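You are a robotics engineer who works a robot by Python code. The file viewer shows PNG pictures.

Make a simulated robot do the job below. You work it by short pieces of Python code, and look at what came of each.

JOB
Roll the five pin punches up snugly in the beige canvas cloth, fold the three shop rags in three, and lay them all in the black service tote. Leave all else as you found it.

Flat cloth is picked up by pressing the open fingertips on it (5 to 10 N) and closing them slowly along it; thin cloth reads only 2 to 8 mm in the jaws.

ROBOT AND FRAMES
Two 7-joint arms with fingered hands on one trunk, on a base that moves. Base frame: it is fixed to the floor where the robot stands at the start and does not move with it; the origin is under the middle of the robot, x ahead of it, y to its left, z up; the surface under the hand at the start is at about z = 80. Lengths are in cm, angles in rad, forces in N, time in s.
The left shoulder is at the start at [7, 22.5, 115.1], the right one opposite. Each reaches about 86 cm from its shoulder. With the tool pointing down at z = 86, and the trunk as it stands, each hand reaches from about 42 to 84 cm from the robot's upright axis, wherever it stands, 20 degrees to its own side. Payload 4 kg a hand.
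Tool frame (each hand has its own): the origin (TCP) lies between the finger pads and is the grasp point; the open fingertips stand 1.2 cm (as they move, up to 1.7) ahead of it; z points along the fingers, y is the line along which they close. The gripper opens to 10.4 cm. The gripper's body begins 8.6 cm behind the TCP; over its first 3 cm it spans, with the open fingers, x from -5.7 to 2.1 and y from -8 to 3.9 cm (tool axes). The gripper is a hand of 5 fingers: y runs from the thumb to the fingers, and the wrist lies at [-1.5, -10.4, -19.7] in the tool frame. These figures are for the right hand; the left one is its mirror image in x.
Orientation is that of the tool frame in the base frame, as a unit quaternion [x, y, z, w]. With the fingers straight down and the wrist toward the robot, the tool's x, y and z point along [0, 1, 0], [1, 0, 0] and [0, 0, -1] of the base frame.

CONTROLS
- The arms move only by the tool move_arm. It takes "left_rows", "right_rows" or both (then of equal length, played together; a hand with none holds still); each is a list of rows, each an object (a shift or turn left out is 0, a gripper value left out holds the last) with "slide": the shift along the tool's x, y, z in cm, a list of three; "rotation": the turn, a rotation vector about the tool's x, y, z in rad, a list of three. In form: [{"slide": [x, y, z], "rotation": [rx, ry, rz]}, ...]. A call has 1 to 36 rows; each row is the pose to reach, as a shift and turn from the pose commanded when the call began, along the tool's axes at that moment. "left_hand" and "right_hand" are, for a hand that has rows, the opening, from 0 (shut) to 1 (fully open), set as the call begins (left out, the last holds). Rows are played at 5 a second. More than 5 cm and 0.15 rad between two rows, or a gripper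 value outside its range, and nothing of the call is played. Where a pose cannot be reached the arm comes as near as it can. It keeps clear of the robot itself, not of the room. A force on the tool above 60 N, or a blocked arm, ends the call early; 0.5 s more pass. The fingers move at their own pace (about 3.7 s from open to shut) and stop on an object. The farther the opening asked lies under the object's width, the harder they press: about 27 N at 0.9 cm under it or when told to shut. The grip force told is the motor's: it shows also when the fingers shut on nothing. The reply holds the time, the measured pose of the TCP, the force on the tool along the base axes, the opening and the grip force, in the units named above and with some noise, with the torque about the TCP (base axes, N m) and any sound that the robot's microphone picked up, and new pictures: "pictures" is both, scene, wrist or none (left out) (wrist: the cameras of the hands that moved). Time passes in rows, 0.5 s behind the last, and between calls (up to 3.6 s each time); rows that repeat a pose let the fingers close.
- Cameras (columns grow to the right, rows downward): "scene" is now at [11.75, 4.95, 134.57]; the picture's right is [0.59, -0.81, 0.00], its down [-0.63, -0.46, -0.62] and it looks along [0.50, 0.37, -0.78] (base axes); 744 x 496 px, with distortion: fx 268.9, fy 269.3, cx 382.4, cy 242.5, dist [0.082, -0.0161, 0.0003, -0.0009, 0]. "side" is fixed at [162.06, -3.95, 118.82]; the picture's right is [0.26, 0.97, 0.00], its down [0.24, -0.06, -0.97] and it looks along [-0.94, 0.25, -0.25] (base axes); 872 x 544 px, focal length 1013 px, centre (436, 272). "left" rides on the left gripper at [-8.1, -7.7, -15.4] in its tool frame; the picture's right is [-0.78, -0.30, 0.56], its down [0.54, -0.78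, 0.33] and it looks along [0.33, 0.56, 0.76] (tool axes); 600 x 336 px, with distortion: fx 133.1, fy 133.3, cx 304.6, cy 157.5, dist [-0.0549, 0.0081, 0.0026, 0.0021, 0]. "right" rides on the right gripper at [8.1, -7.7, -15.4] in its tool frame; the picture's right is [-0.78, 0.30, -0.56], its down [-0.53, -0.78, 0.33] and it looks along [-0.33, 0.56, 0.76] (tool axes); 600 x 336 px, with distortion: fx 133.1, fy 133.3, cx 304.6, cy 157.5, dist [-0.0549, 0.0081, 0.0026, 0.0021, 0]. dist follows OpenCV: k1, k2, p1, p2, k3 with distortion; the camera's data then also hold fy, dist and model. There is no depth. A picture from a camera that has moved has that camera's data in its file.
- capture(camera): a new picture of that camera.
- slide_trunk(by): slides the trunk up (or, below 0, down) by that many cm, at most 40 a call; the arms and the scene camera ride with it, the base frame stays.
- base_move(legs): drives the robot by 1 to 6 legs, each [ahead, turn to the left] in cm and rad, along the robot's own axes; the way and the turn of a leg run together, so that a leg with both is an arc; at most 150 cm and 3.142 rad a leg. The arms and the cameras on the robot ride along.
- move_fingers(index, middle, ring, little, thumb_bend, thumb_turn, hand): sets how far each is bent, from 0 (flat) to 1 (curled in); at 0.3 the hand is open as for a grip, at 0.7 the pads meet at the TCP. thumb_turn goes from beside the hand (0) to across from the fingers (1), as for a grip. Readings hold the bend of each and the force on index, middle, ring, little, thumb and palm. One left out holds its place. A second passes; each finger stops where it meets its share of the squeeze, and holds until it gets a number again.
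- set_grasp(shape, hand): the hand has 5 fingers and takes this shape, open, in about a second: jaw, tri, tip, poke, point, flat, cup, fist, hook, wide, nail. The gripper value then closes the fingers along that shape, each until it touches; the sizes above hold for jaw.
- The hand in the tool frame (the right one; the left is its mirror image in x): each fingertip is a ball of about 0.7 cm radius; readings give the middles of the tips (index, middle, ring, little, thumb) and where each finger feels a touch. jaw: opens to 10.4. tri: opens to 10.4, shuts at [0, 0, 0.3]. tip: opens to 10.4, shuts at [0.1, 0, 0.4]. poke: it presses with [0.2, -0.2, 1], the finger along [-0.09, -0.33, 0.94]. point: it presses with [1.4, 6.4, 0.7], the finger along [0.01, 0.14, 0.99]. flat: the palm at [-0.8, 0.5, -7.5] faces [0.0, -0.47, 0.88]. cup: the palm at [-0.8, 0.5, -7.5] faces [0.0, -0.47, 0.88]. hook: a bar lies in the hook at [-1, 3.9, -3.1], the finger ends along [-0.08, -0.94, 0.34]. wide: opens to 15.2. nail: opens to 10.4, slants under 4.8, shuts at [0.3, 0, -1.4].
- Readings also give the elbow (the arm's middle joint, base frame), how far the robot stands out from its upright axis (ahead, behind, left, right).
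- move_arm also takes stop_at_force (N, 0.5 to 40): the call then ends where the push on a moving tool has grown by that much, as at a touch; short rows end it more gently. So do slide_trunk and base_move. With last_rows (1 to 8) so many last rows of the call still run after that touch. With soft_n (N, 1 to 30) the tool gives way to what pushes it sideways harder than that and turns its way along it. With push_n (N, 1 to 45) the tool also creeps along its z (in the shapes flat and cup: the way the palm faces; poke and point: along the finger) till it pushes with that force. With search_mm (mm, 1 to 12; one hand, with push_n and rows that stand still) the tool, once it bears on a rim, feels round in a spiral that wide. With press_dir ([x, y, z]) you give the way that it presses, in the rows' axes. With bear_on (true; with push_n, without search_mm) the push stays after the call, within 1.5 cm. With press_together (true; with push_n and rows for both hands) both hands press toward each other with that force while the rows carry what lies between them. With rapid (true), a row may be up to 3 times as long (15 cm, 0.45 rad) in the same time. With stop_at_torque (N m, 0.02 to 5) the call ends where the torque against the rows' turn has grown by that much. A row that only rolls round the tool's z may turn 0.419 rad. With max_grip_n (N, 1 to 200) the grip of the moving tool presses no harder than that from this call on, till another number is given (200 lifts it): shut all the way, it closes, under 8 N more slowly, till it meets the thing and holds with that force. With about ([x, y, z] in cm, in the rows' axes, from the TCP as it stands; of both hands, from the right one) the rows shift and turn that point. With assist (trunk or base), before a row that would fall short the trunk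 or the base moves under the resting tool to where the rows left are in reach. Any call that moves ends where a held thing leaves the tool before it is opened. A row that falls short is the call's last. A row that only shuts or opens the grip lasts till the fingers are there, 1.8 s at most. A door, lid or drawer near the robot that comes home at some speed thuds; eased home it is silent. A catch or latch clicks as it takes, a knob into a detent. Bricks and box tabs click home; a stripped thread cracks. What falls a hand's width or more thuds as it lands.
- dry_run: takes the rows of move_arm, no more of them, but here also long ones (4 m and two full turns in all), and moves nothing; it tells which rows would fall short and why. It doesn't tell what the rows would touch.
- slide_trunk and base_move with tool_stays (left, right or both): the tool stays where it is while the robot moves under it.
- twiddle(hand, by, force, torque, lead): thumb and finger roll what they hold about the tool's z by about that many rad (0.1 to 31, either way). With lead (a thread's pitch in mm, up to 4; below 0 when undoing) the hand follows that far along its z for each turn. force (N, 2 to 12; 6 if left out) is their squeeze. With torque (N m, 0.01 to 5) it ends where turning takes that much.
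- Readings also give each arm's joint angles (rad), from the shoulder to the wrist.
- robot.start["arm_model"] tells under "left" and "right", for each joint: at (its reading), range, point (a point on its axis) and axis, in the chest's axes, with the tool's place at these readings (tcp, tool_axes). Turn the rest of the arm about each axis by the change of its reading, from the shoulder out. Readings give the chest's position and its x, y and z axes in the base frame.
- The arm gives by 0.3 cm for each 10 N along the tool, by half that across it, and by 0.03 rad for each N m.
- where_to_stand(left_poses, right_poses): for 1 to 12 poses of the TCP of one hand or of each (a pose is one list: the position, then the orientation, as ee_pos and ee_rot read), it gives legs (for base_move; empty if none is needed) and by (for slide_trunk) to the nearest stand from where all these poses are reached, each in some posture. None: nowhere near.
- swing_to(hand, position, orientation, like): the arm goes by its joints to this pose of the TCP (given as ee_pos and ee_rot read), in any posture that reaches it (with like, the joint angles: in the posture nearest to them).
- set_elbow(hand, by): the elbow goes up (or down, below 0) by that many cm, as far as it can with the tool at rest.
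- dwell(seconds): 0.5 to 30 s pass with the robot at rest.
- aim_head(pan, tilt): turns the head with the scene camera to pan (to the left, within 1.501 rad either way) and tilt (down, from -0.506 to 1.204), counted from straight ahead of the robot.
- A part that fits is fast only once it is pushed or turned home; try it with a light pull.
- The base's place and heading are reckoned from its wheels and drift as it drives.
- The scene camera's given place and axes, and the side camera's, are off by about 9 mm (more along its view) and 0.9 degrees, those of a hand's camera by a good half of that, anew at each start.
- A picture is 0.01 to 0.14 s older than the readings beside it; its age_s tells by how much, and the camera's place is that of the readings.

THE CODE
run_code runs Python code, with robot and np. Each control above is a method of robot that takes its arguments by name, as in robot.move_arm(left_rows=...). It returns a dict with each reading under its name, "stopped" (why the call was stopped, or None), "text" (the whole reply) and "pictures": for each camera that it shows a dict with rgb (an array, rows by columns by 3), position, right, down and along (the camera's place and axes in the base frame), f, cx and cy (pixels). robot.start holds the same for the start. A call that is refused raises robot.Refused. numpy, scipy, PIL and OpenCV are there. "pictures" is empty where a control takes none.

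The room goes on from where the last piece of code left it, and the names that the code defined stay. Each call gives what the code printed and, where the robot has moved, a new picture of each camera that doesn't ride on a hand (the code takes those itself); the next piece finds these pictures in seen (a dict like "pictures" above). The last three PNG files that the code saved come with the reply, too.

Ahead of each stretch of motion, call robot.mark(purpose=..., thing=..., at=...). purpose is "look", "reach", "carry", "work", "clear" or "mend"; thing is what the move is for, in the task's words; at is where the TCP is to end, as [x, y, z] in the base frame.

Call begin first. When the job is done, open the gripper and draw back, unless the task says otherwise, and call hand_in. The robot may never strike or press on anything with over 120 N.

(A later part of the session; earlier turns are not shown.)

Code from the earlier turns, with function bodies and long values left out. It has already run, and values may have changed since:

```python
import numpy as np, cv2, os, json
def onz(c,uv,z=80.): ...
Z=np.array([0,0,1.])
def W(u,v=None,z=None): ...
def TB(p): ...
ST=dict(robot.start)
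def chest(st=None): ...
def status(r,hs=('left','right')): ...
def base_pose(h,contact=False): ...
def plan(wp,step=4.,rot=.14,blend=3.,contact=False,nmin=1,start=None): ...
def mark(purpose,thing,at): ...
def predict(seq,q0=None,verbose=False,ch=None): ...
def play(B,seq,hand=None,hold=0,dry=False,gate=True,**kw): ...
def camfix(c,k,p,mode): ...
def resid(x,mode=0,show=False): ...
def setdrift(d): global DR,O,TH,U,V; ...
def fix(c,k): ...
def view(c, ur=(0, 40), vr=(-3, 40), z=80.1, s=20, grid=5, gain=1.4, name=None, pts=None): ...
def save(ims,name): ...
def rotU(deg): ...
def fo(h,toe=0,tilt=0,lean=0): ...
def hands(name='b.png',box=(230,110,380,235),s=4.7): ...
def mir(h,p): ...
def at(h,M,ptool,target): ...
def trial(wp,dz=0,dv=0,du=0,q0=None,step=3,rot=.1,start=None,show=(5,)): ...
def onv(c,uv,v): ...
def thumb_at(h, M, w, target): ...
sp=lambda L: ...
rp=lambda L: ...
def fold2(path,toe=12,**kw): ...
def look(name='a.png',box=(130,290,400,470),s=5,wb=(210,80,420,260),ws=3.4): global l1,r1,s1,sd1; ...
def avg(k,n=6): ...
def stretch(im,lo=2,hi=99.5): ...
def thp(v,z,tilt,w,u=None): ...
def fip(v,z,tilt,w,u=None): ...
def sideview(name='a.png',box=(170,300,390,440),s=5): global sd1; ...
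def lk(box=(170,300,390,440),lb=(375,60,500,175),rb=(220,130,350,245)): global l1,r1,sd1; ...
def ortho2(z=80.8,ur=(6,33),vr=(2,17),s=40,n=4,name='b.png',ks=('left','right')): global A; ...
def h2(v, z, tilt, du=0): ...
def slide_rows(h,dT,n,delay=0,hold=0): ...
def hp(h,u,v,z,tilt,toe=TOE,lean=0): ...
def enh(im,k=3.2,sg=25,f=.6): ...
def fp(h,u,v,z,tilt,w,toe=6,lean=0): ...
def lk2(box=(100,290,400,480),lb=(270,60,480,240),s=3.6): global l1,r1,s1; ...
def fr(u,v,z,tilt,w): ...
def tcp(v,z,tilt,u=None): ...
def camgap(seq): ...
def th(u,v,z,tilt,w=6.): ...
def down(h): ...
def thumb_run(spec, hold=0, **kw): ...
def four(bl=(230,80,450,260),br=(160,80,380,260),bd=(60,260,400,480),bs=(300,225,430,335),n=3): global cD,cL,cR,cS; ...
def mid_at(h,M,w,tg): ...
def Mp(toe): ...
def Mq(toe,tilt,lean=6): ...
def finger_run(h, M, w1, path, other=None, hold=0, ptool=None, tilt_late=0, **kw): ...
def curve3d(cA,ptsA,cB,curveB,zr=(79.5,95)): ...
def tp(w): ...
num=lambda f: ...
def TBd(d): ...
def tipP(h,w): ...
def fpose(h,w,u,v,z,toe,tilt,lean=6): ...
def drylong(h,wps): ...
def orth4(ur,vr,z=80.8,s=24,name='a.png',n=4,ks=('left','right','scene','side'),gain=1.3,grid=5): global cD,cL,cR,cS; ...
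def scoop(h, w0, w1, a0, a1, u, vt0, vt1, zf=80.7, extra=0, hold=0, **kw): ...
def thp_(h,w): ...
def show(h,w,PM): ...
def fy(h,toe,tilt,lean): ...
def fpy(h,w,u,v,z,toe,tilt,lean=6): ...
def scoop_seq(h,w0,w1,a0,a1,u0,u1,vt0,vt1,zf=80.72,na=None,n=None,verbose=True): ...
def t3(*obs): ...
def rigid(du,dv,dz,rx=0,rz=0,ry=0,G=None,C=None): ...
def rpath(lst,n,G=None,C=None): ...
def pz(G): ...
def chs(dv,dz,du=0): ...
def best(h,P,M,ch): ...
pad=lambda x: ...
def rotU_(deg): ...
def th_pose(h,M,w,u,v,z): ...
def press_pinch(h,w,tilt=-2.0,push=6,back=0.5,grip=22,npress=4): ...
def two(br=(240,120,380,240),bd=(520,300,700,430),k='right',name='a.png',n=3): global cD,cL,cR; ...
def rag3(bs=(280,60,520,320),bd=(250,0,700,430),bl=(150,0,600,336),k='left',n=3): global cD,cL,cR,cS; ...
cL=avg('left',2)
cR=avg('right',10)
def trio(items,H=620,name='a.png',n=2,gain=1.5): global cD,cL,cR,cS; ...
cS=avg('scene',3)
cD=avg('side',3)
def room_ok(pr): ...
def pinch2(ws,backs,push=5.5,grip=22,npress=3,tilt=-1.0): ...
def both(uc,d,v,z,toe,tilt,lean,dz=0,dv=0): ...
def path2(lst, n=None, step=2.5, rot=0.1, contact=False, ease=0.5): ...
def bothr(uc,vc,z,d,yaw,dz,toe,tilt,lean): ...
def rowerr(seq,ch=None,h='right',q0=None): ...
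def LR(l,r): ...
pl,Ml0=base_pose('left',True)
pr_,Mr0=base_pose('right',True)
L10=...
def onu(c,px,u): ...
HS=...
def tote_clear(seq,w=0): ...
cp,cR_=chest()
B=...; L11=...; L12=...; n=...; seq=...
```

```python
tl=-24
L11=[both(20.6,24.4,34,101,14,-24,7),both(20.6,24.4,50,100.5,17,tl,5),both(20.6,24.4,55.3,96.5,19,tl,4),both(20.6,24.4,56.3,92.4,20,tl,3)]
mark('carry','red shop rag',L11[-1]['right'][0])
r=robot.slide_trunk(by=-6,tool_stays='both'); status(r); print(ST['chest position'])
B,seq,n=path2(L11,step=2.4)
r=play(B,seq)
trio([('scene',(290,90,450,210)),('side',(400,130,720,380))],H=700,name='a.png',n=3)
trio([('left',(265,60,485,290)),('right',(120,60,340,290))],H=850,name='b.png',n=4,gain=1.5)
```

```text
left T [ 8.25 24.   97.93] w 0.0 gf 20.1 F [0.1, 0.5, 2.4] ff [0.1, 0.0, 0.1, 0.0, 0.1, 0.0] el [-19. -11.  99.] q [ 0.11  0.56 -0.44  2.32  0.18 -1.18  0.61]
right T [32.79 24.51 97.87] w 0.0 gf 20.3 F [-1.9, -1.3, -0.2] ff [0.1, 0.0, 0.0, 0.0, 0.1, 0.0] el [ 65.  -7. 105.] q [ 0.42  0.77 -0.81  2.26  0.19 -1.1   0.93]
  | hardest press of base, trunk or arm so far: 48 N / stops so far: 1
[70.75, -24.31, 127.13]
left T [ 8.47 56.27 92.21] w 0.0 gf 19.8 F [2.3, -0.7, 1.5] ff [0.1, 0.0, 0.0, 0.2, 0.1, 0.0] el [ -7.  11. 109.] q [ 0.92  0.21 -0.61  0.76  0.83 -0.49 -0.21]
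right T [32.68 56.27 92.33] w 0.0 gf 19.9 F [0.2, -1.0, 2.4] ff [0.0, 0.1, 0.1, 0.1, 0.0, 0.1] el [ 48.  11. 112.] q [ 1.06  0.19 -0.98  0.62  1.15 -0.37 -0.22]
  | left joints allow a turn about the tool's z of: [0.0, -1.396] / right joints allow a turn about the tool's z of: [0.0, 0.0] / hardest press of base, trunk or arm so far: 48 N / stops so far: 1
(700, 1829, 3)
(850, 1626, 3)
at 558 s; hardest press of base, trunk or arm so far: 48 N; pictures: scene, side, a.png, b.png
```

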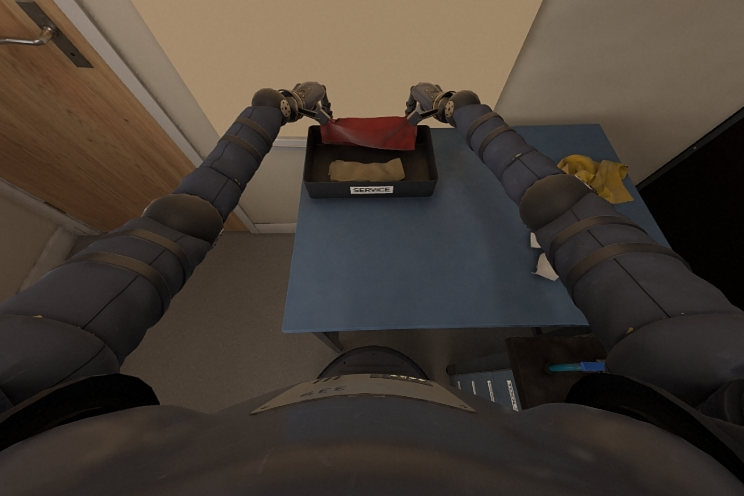

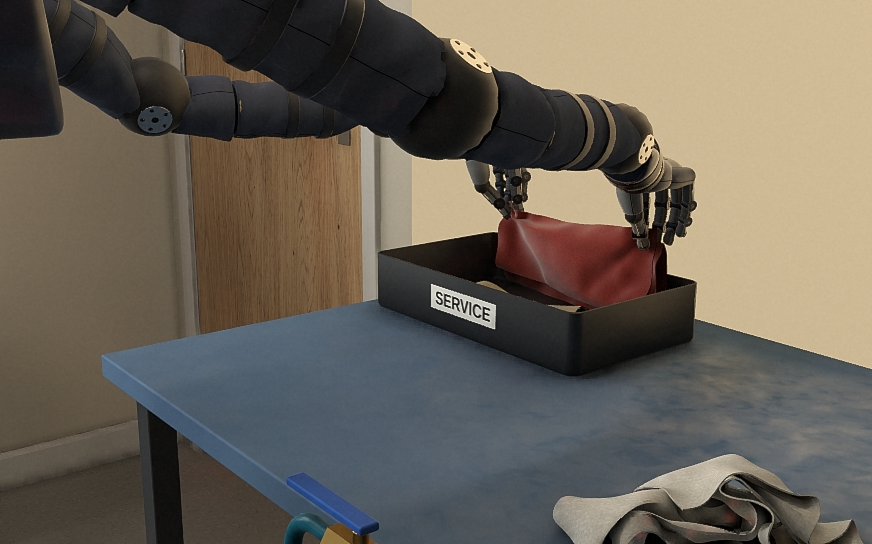

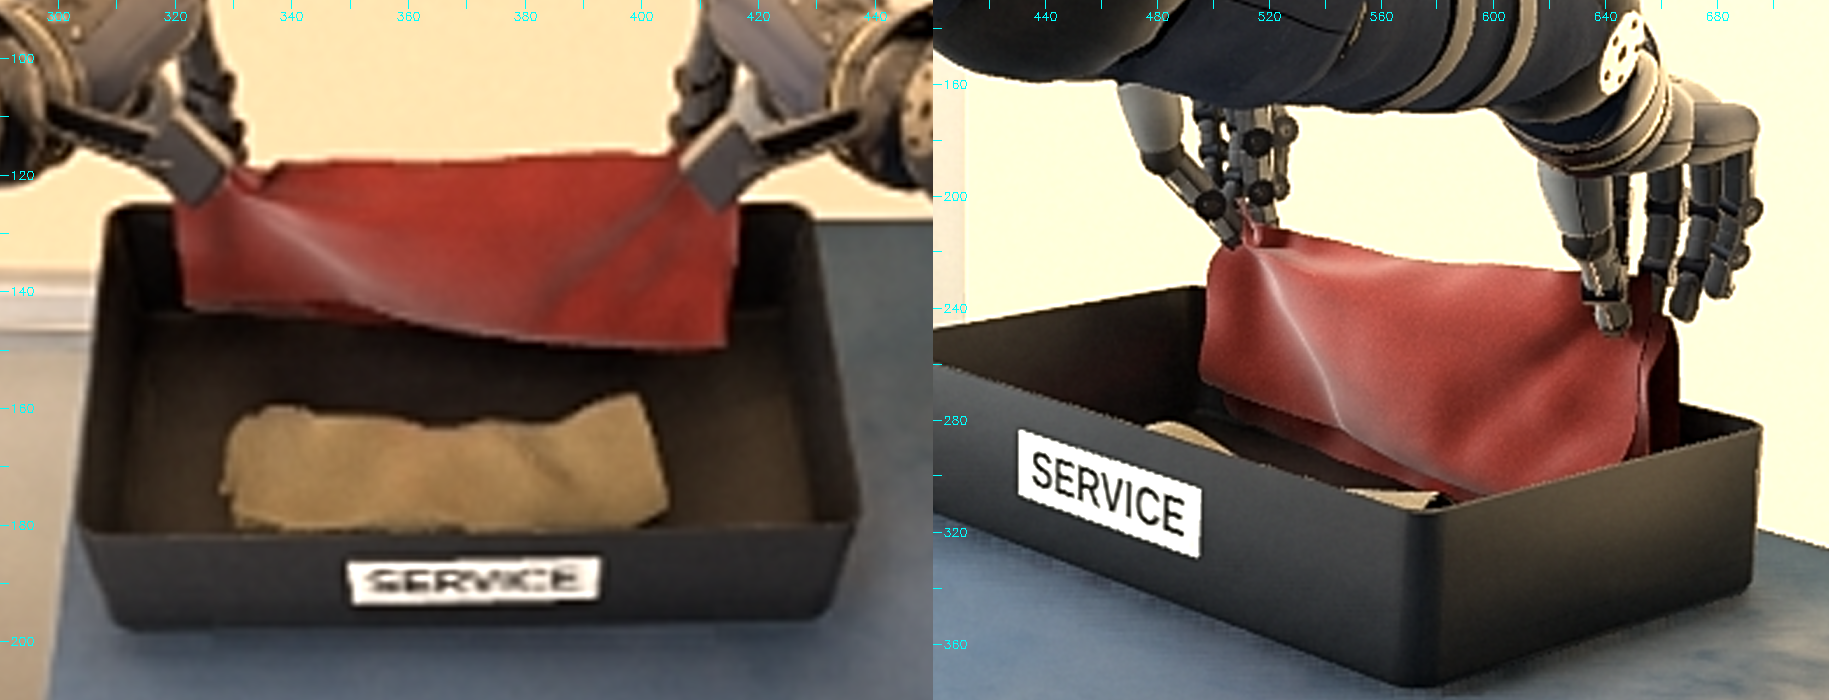

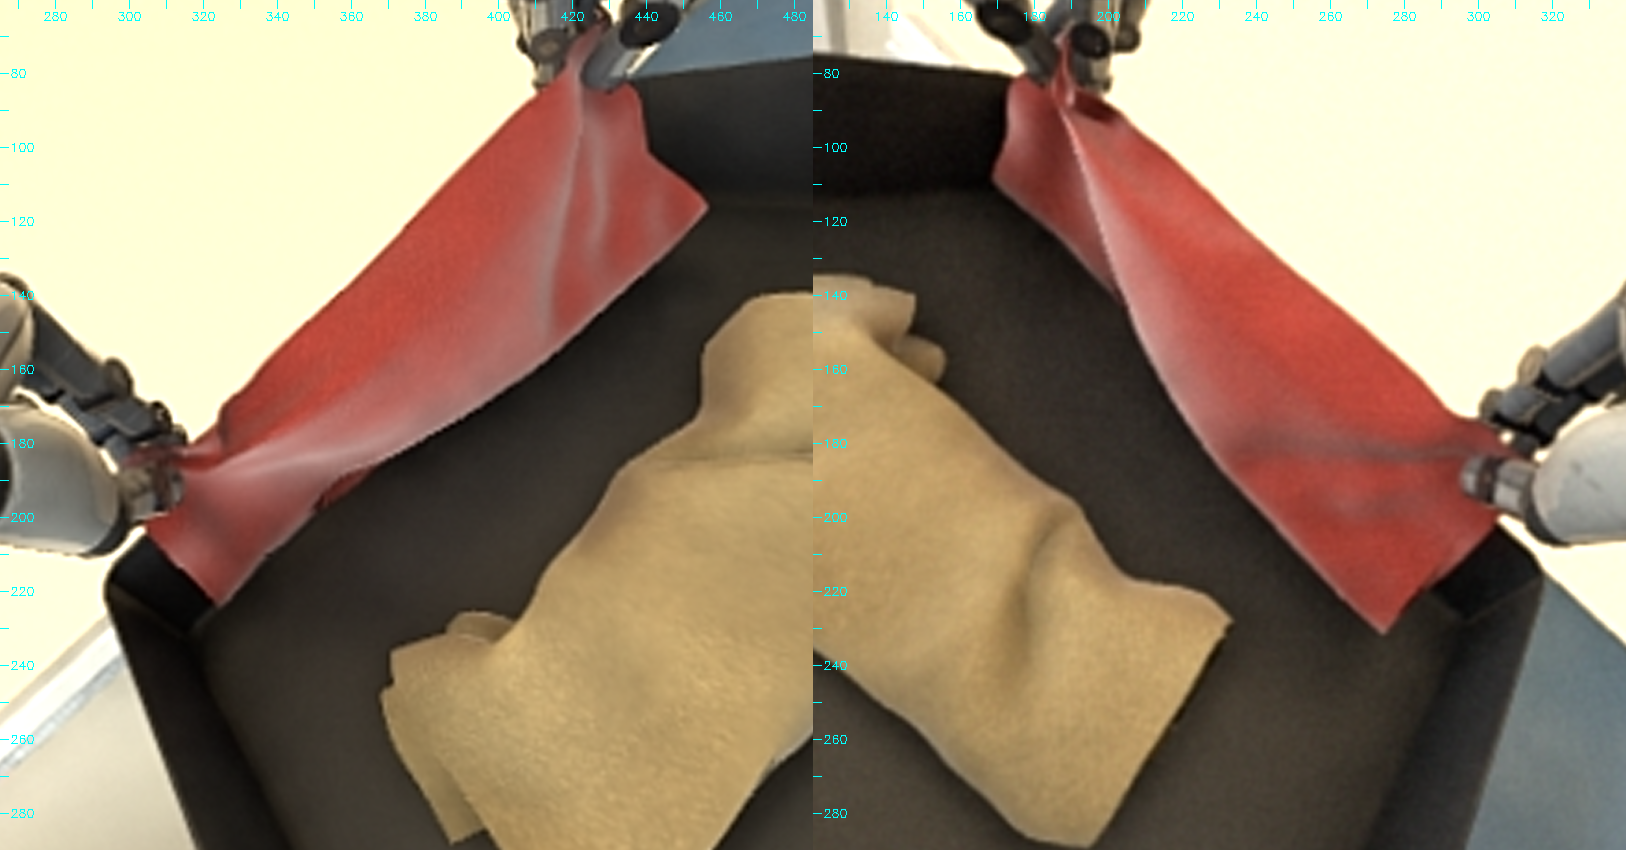

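```python
L12=[both(20.6,24.4,55.4,90.8,20,-24,3),both(20.6,24.3,52.8,89.2,21,-22,2),both(20.6,24.1,49.7,87.3,22,-19,2),both(20.6,23.9,47.5,85.3,22,-16,2)]
B,seq,n=path2(L12,step=1.3)
print(n,tote_clear(seq))
mark('carry','red shop rag',L12[-1]['right'][0])
r=play(B,seq)
orth4((0,42),(35,62),z=82.3,s=20,name='a.png')
trio([('left',(245,60,465,290)),('right',(140,60,360,290))],H=850,name='b.png',n=4,gain=1.5)
```

```text
11 {'left': (np.float64(1.9), 10, np.int64(3), array([ 5. , 49.7, 86.6])), 'right': (np.float64(2.0), 10, np.int64(3), array([36.2, 49.7, 86.6]))}
left T [ 8.58 47.55 85.3 ] w 0.0 gf 19.9 F [-0.7, 0.1, 1.0] ff [0.0, 0.0, 0.0, 0.0, 0.0, 0.1] el [-10.   5. 103.] q [ 0.67  0.3  -0.61  1.1   0.61 -0.64 -0.01]
right T [32.54 47.51 85.39] w 0.0 gf 20.1 F [-1.2, 0.1, 1.5] ff [0.1, 0.0, 0.1, 0.1, 0.0, 0.1] el [ 53.   6. 107.] q [ 0.85  0.35 -1.    1.01  0.76 -0.5   0.17]
  | left joints allow a turn about the tool's z of: [0.873, -1.92] / right joints allow a turn about the tool's z of: [1.745, -0.175] / hardest press of base, trunk or arm so far: 48 N / stops so far: 1
(850, 1626, 3)
at 561 s; hardest press of base, trunk or arm so far: 48 N; pictures: scene, side, a.png, b.png
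```

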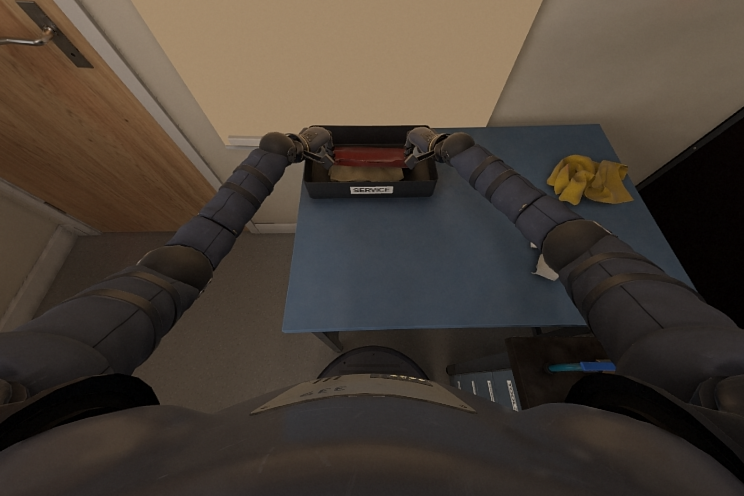

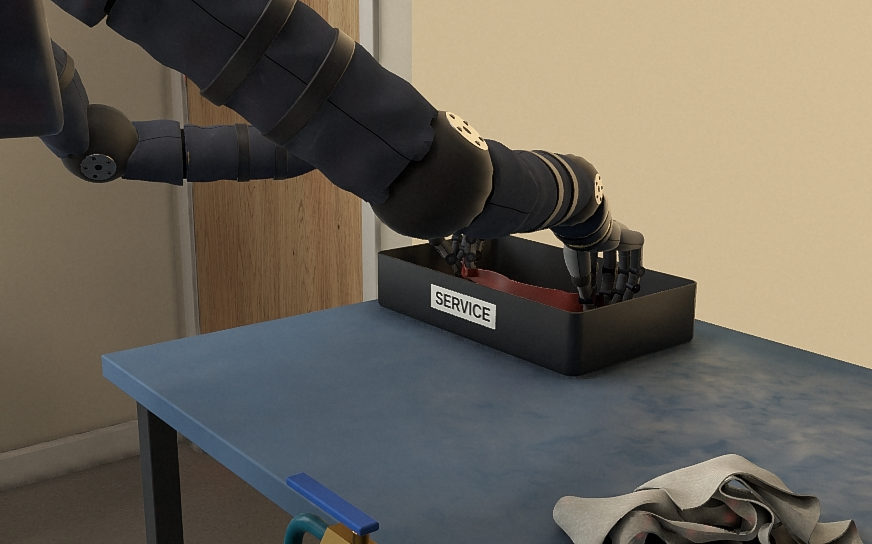

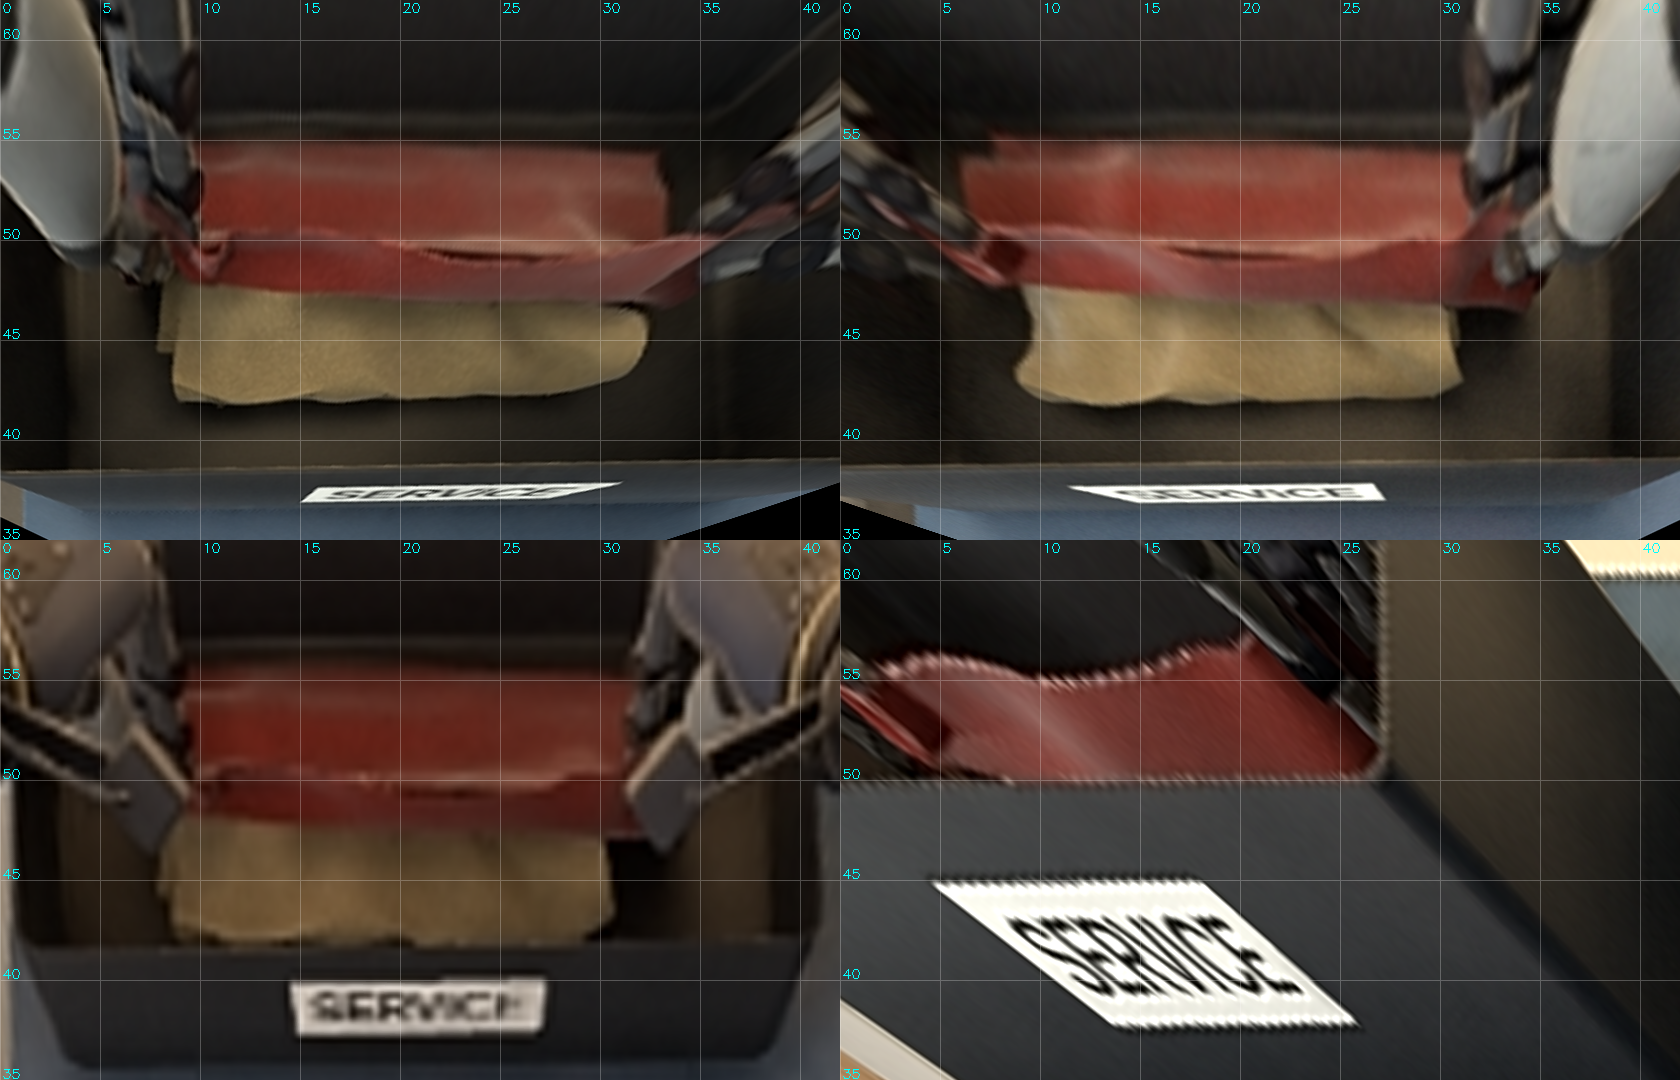

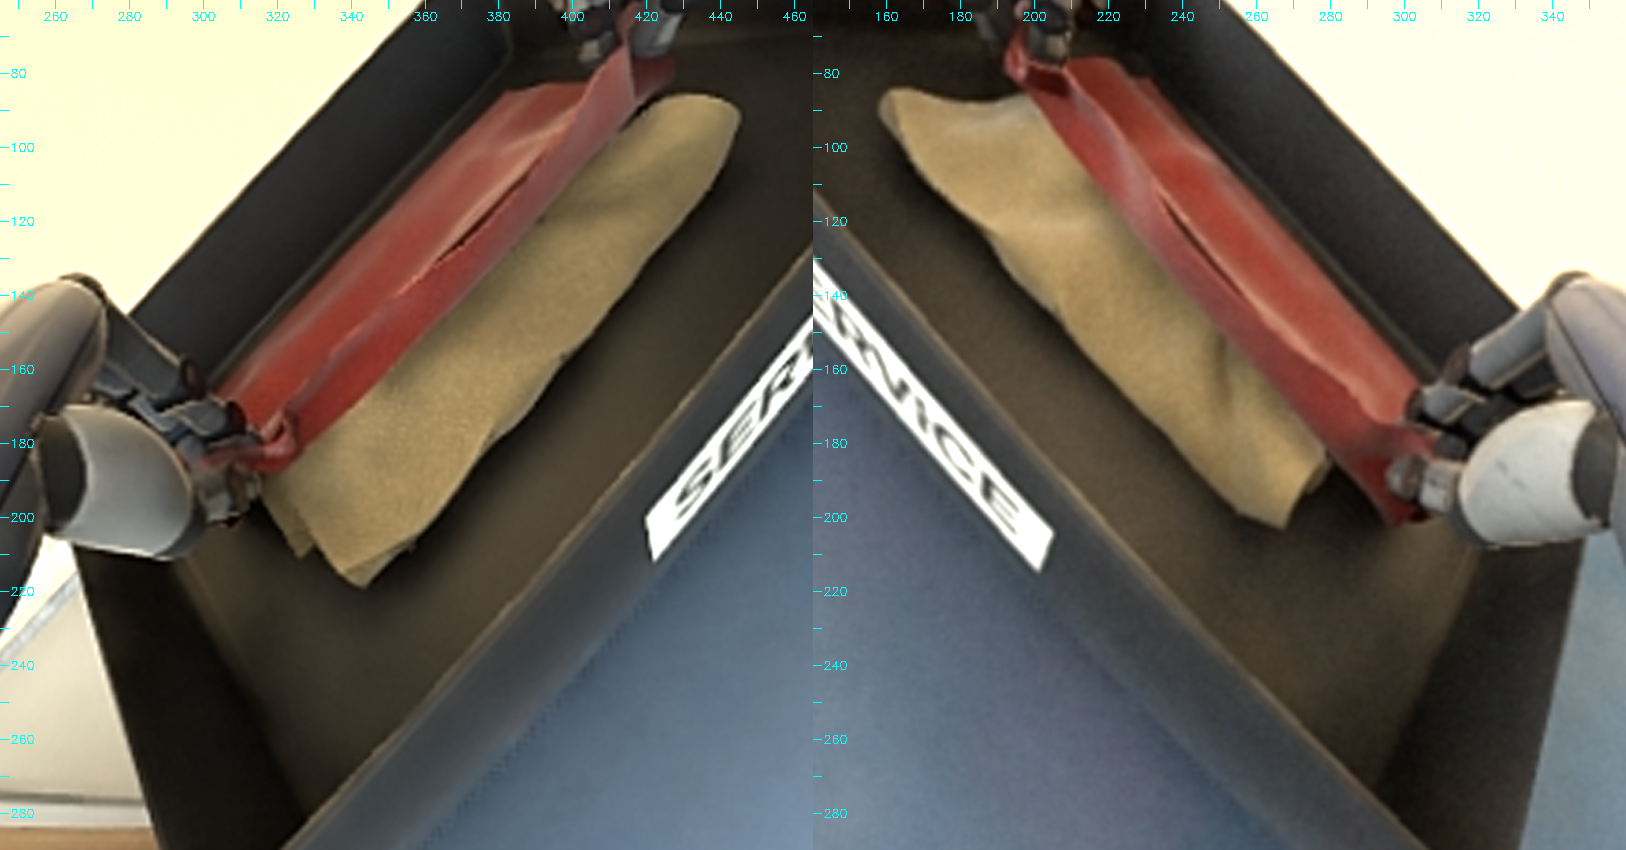

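```python
La=[both(20.6,23.9,46.2,84.7,21,-12,2)]
Lb=[both(20.6,23.9,44.9,84.7,20,-8,2),both(20.6,23.9,43.7,85.2,19,-6,2),both(20.6,23.9,42.8,87.5,18,-7,3),both(20.6,24.4,42,94,16,-12,4)]
B,seq,n=path2(La,n=3); print(tote_clear(seq))
mark('carry','red shop rag',La[-1]['right'][0]); r=play(B,seq)
B,seq,n=path2(Lb[:1],n=6,ease=0)
import copy
def path_from(Bs,lst,**kw):
    global base_pose
    bp=base_pose; base_pose=lambda h,c=False: Bs[h]
    try: out=path2(lst,**kw)
    finally: base_pose=bp
    return out
_,s2,_=path_from(Lb[0],Lb[1:],step=1.5,ease=0.4)
seq={h:seq[h]+s2[h] for h in seq}; print(tote_clear(seq,2.6),len(seq['left']))
mark('clear','red shop rag',Lb[-1]['right'][0]); r=play(B,seq,{'left':2.8/10.4,'right':2.8/10.4})
orth4((0,42),(35,62),z=82.3,s=20,name='a.png')
trio([('left',(245,60,465,290)),('right',(140,60,360,290))],H=850,name='b.png',n=4,gain=1.5)
```

```text
{'left': (np.float64(1.8), 2, np.int64(3), array([ 5. , 48.4, 85.9])), 'right': (np.float64(1.9), 2, np.int64(3), array([36.2, 48.4, 85.9]))}
left T [ 8.62 46.22 84.64] w 0.0 gf 19.9 F [0.2, 0.7, 1.7] ff [0.1, 0.1, 0.1, 0.1, 0.0, 0.0] el [-10.   5. 103.] q [ 0.66  0.29 -0.61  1.12  0.56 -0.73  0.06]
right T [32.52 46.24 84.67] w 0.0 gf 20.0 F [-1.6, -0.2, 1.4] ff [0.0, 0.0, 0.0, 0.0, 0.0, 0.1] el [ 53.   6. 107.] q [ 0.84  0.35 -0.99  1.05  0.71 -0.6   0.24]
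  | left joints allow a turn about the tool's z of: [1.047, -1.745] / right joints allow a turn about the tool's z of: [1.745, -0.175] / hardest press of base, trunk or arm so far: 48 N / stops so far: 1
{'left': (np.float64(1.3), 6, np.int64(16), array([ 7. , 39.8, 88.5])), 'right': (np.float64(1.3), 6, np.int64(16), array([34.2, 39.8, 88.5]))} 14
left T [ 8.43 41.98 94.01] w 2.93 gf 0.0 F [0.3, 0.0, 1.2] ff [0.1, 0.1, 0.0, 0.0, 0.1, 0.0] el [-13.   3. 103.] q [ 0.61  0.39 -0.55  1.56  0.47 -1.05  0.31]
right T [32.81 42.05 94.01] w 2.81 gf 0.0 F [-0.3, -1.8, -0.4] ff [0.1, 0.0, 0.1, 0.0, 0.0, 0.1] el [ 58.   4. 108.] q [ 0.83  0.5  -0.92  1.49  0.59 -0.91  0.52]
  | left joints allow a turn about the tool's z of: [1.92, -2.618] / right joints allow a turn about the tool's z of: [2.443, -1.745] / hardest press of base, trunk or arm so far: 48 N / stops so far: 1
(850, 1626, 3)
at 566 s; hardest press of base, trunk or arm so far: 48 N; pictures: scene, side, a.png, b.png
```

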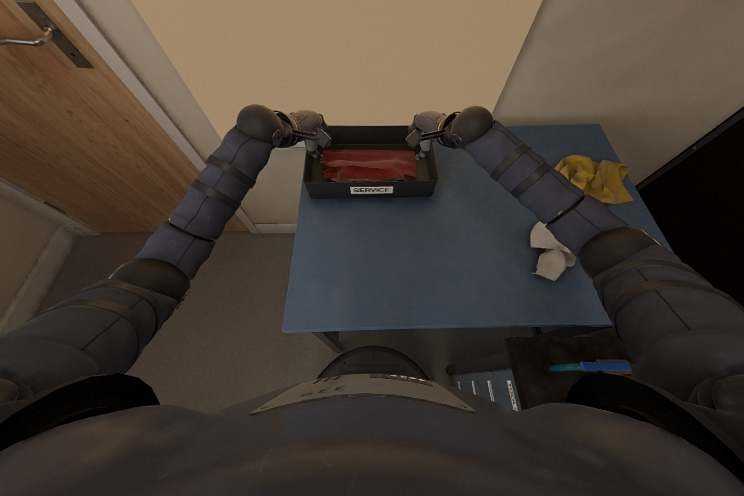

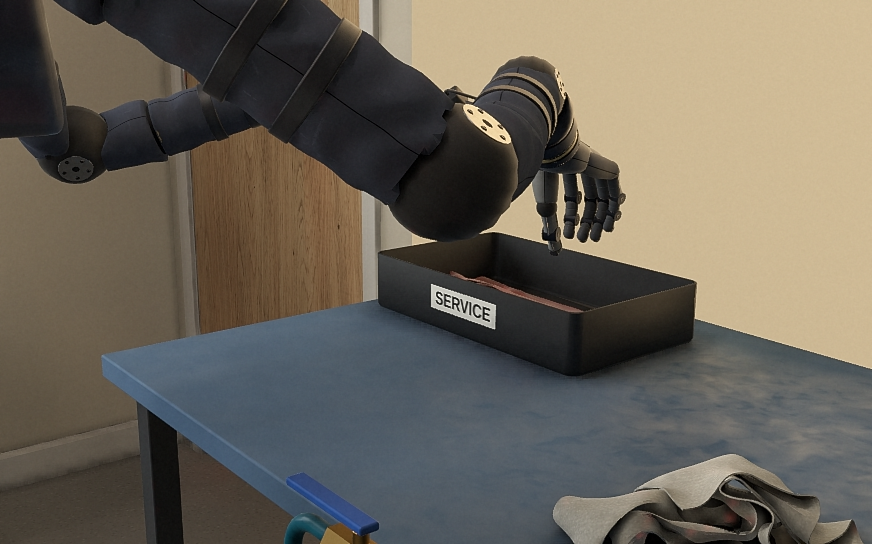

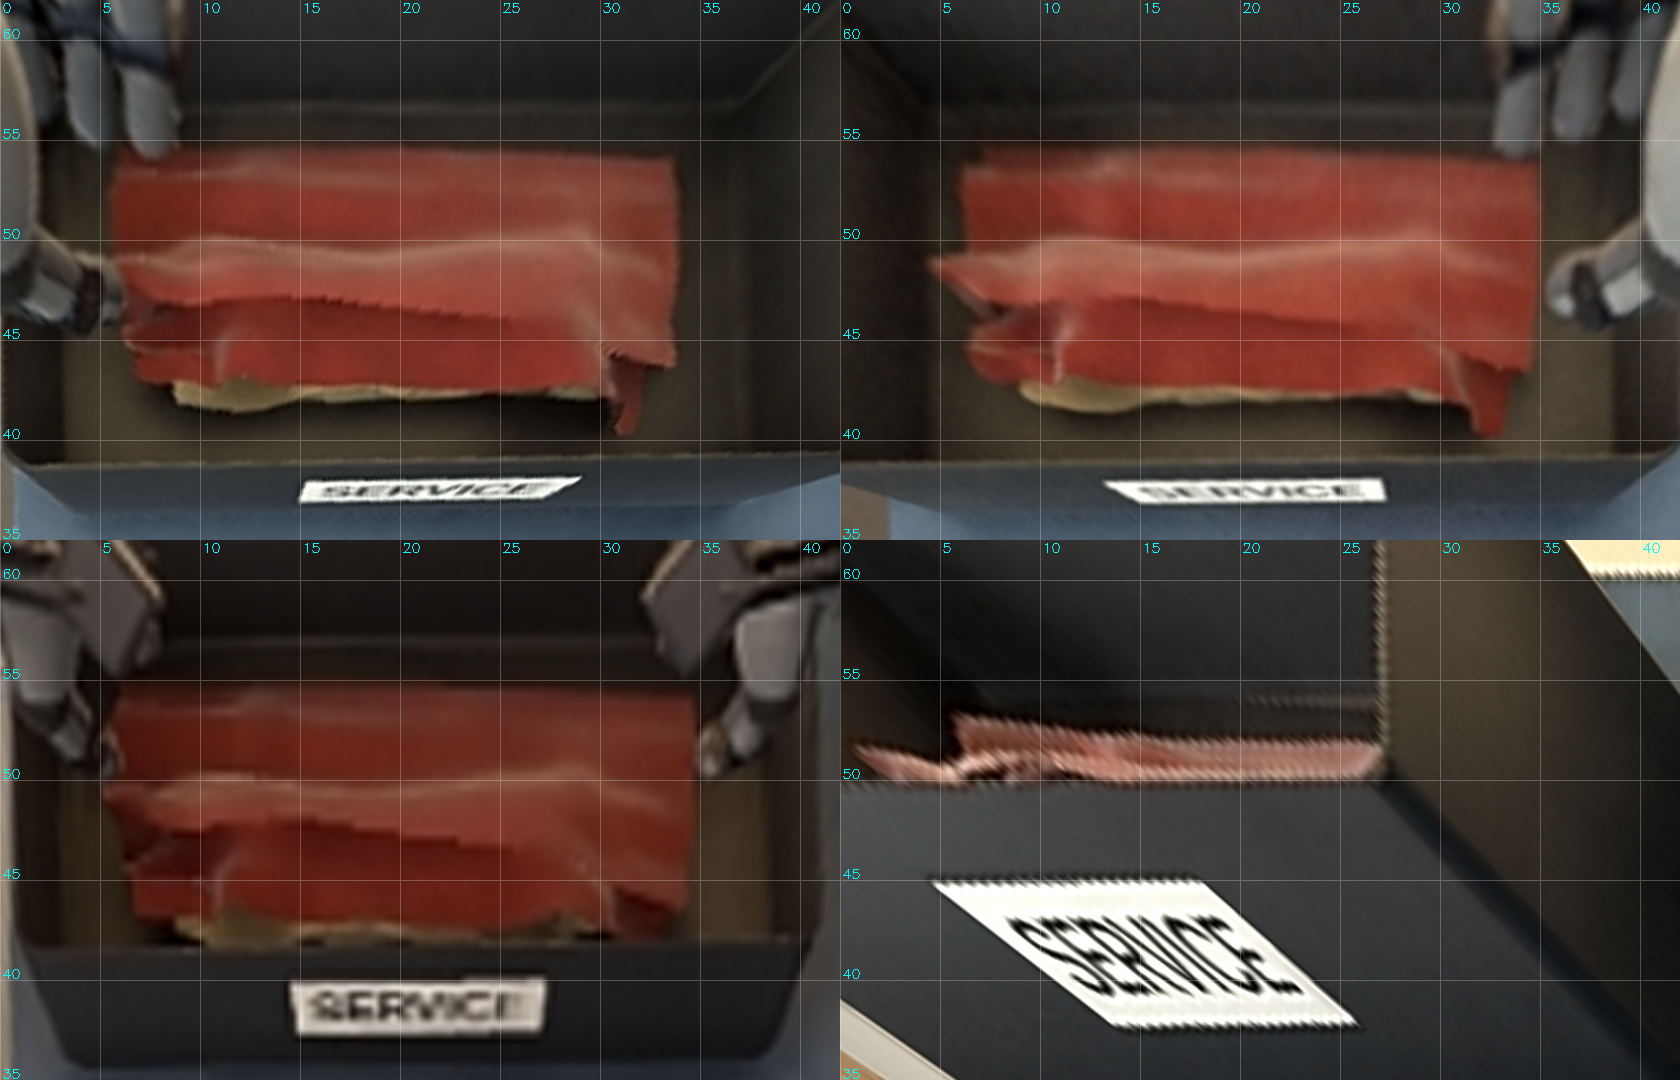

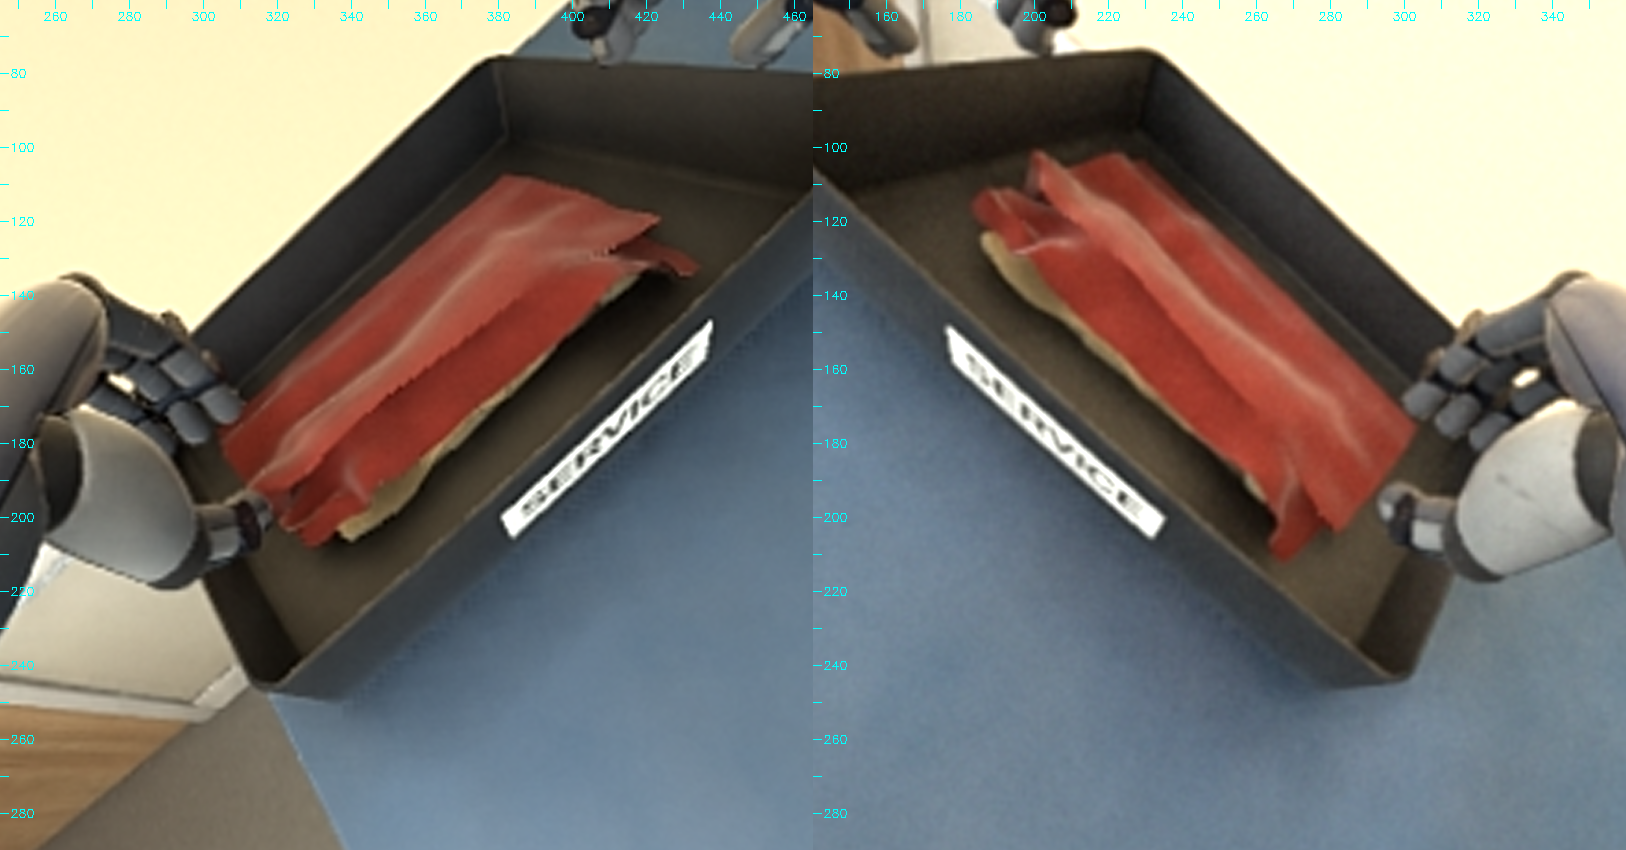

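```python
trio([('side',(540,440,872,544))],H=560,name='a.png',n=5,gain=1.4)
trio([('scene',(515,205,600,290)),('scene',(535,145,640,215))],H=700,name='b.png',n=6,gain=1.5)
```

```text
(560, 1787, 3)
(699, 1749, 3)
at 566 s; hardest press of base, trunk or arm so far: 48 N; pictures: a.png, b.png
```

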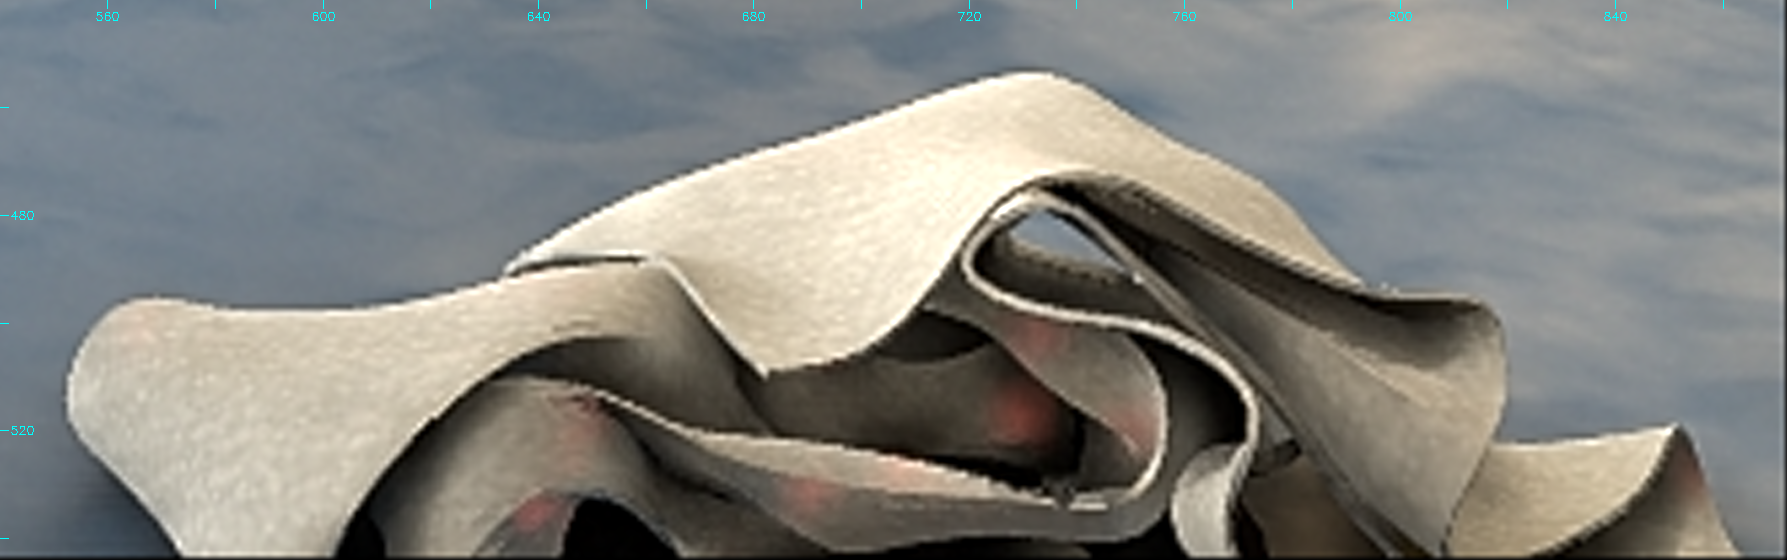

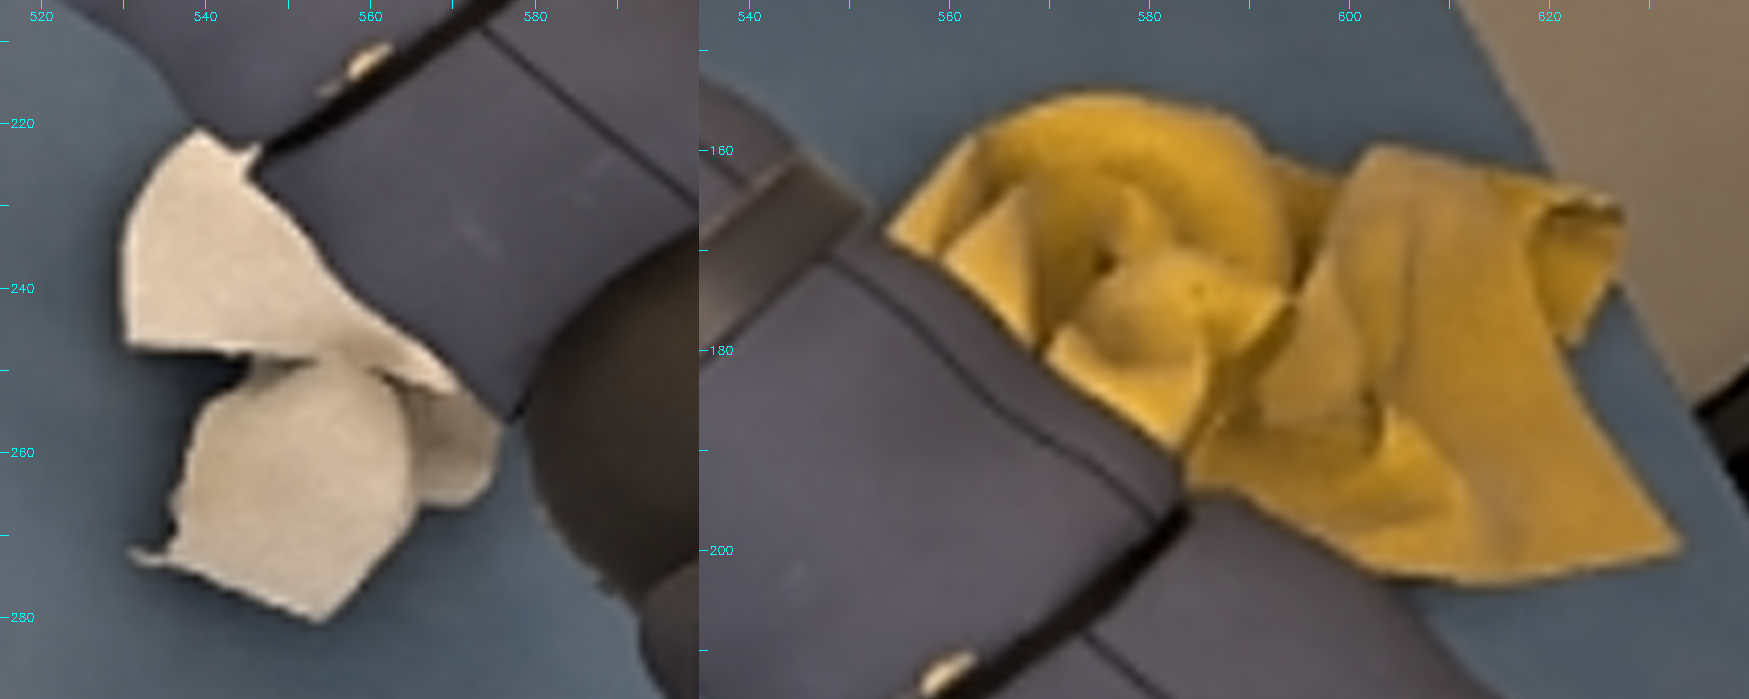

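```python
print('corner',t3((cD,(682,509.5)),(cS,(570,252.5))))
print('edge1 end',t3((cD,(633,491)),(cS,(530.5,247))))
print('edge1',curve3d(cD,[(672,497),(662,488),(648,487)],cS,[(570,252.5),(560,249.5),(545,248),(530.5,247)]))
print('near fold',t3((cD,(553,512)),(cS,(554,280.5))))
for z in (82,83,84,85): print(z,TB(onz(cD,[(700,505),(715,493),(735,473)],z)).round(1).tolist())
```

```text
corner [70.5 16.6 84.1]
edge1 end [63.1 19.7 81.5]
edge1 [[68.8 17.4 84.   0. ]
 [67.8 17.5 84.3  0.3]
 [65.8 18.3 83.4  0.2]]
near fold [64.5  9.5 83.7]
82 [[68.4, 21.4, 82.0], [67.9, 24.0, 82.0], [66.7, 28.3, 82.0]]
83 [[69.6, 19.8, 83.0], [69.1, 22.3, 83.0], [67.9, 26.4, 83.0]]
84 [[70.8, 18.1, 84.0], [70.3, 20.6, 84.0], [69.1, 24.6, 84.0]]
85 [[72.0, 16.5, 85.0], [71.5, 18.9, 85.0], [70.4, 22.8, 85.0]]
at 566 s; hardest press of base, trunk or arm so far: 48 N; pictures: none, as the robot has not moved
```

```python
wR=3.4
for toe,tilt,lean in [(20,-22,0),(25,-22,5),(10,-22,5),(30,-15,8)]:
    Mr=fy('right',toe,tilt,lean); P=th_pose('right',Mr,wR,71.0,15.0,83.2); show('right',wR,P)
    wr=[(W(50,31,96),fy('right',18,-16,4)),(P[0]+Z*5,Mr),P]; wl=[(W(2,24,99),fy('left',30,-22,12))]
    B,seq,n=plan({'right':wr,'left':wl},step=3.5,rot=0.12,blend=5)
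    pr=predict(seq,verbose=True); print(room_ok(pr))
```

```text
right TCP [70.3 17.1 84.4] mid [70.5 19.7 84.9] idx [68.9 19.1 84.9] ring [72.1 20.2 85.3] th [71.  15.  83.2] cam [67.1  2.2 95.8] wr [77.5  1.6 98.8]
 pred right n 16 err 0.0 margin 0.62 q [ 0.38  1.51 -1.32  1.54  0.83  0.46  0.46] elbow end [ 76. -17. 124.] min [ 60. -18. 108.] max [ 76.   3. 127.]
 pred left n 16 err 0.0 margin 0.34 q [ 0.03  0.94 -0.23  2.17  1.03 -0.74  0.13] elbow end [-28. -13. 107.] min [-28. -13. 102.] max [-14.   2. 107.]
None
right TCP [70.1 17.  84.4] mid [70.  19.7 84.9] idx [68.5 18.9 85. ] ring [71.6 20.3 85.1] th [71.  15.  83.2] cam [69.6  2.2 96.4] wr [80.2  3.  98.6]
 pred right n 16 err 0.0 margin 0.09 q [-0.45  1.22 -0.07  1.41  2.74 -0.59 -1.72] elbow end [ 74. -22. 116.] min [ 60. -23. 108.] max [ 76.   3. 124.]
 pred left n 16 err 0.0 margin 0.34 q [ 0.03  0.94 -0.23  2.17  1.03 -0.74  0.13] elbow end [-28. -13. 107.] min [-28. -13. 102.] max [-14.   2. 107.]
None
right TCP [70.6 17.2 84.4] mid [71.3 19.8 84.9] idx [69.6 19.4 85. ] ring [73.  20.  85.1] th [71.  15.  83.2] cam [66.3  3.  96.4] wr [76.7  1.  98.6]
 pred right n 16 err 0.0 margin 0.09 q [-0.64  1.31 -0.07  1.57  0.31  0.27  0.93] elbow end [ 75. -22. 119.] min [ 60. -23. 108.] max [ 76.   3. 124.]
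 pred left n 16 err 0.0 margin 0.34 q [ 0.03  0.94 -0.23  2.17  1.03 -0.74  0.13] elbow end [-28. -13. 107.] min [-28. -13. 102.] max [-14.   2. 107.]
None
right TCP [69.9 17.  84.1] mid [69.5 19.7 84.2] idx [68.1 18.8 84.4] ring [71.  20.6 84.4] th [71.  15.  83.2] cam [70.6  4.  97.9] wr [ 81.1   6.1 100.1]
 pred right n 16 err 0.0 margin 0.04 q [-0.18  1.31 -0.38  1.34  2.65 -0.68 -1.58] elbow end [ 75. -19. 118.] min [ 60. -19. 108.] max [ 76.   3. 124.]
 pred left n 16 err 0.0 margin 0.34 q [ 0.03  0.94 -0.23  2.17  1.03 -0.74  0.13] elbow end [-28. -13. 107.] min [-28. -13. 102.] max [-14.   2. 107.]
None
at 566 s; hardest press of base, trunk or arm so far: 48 N; pictures: none, as the robot has not moved
```

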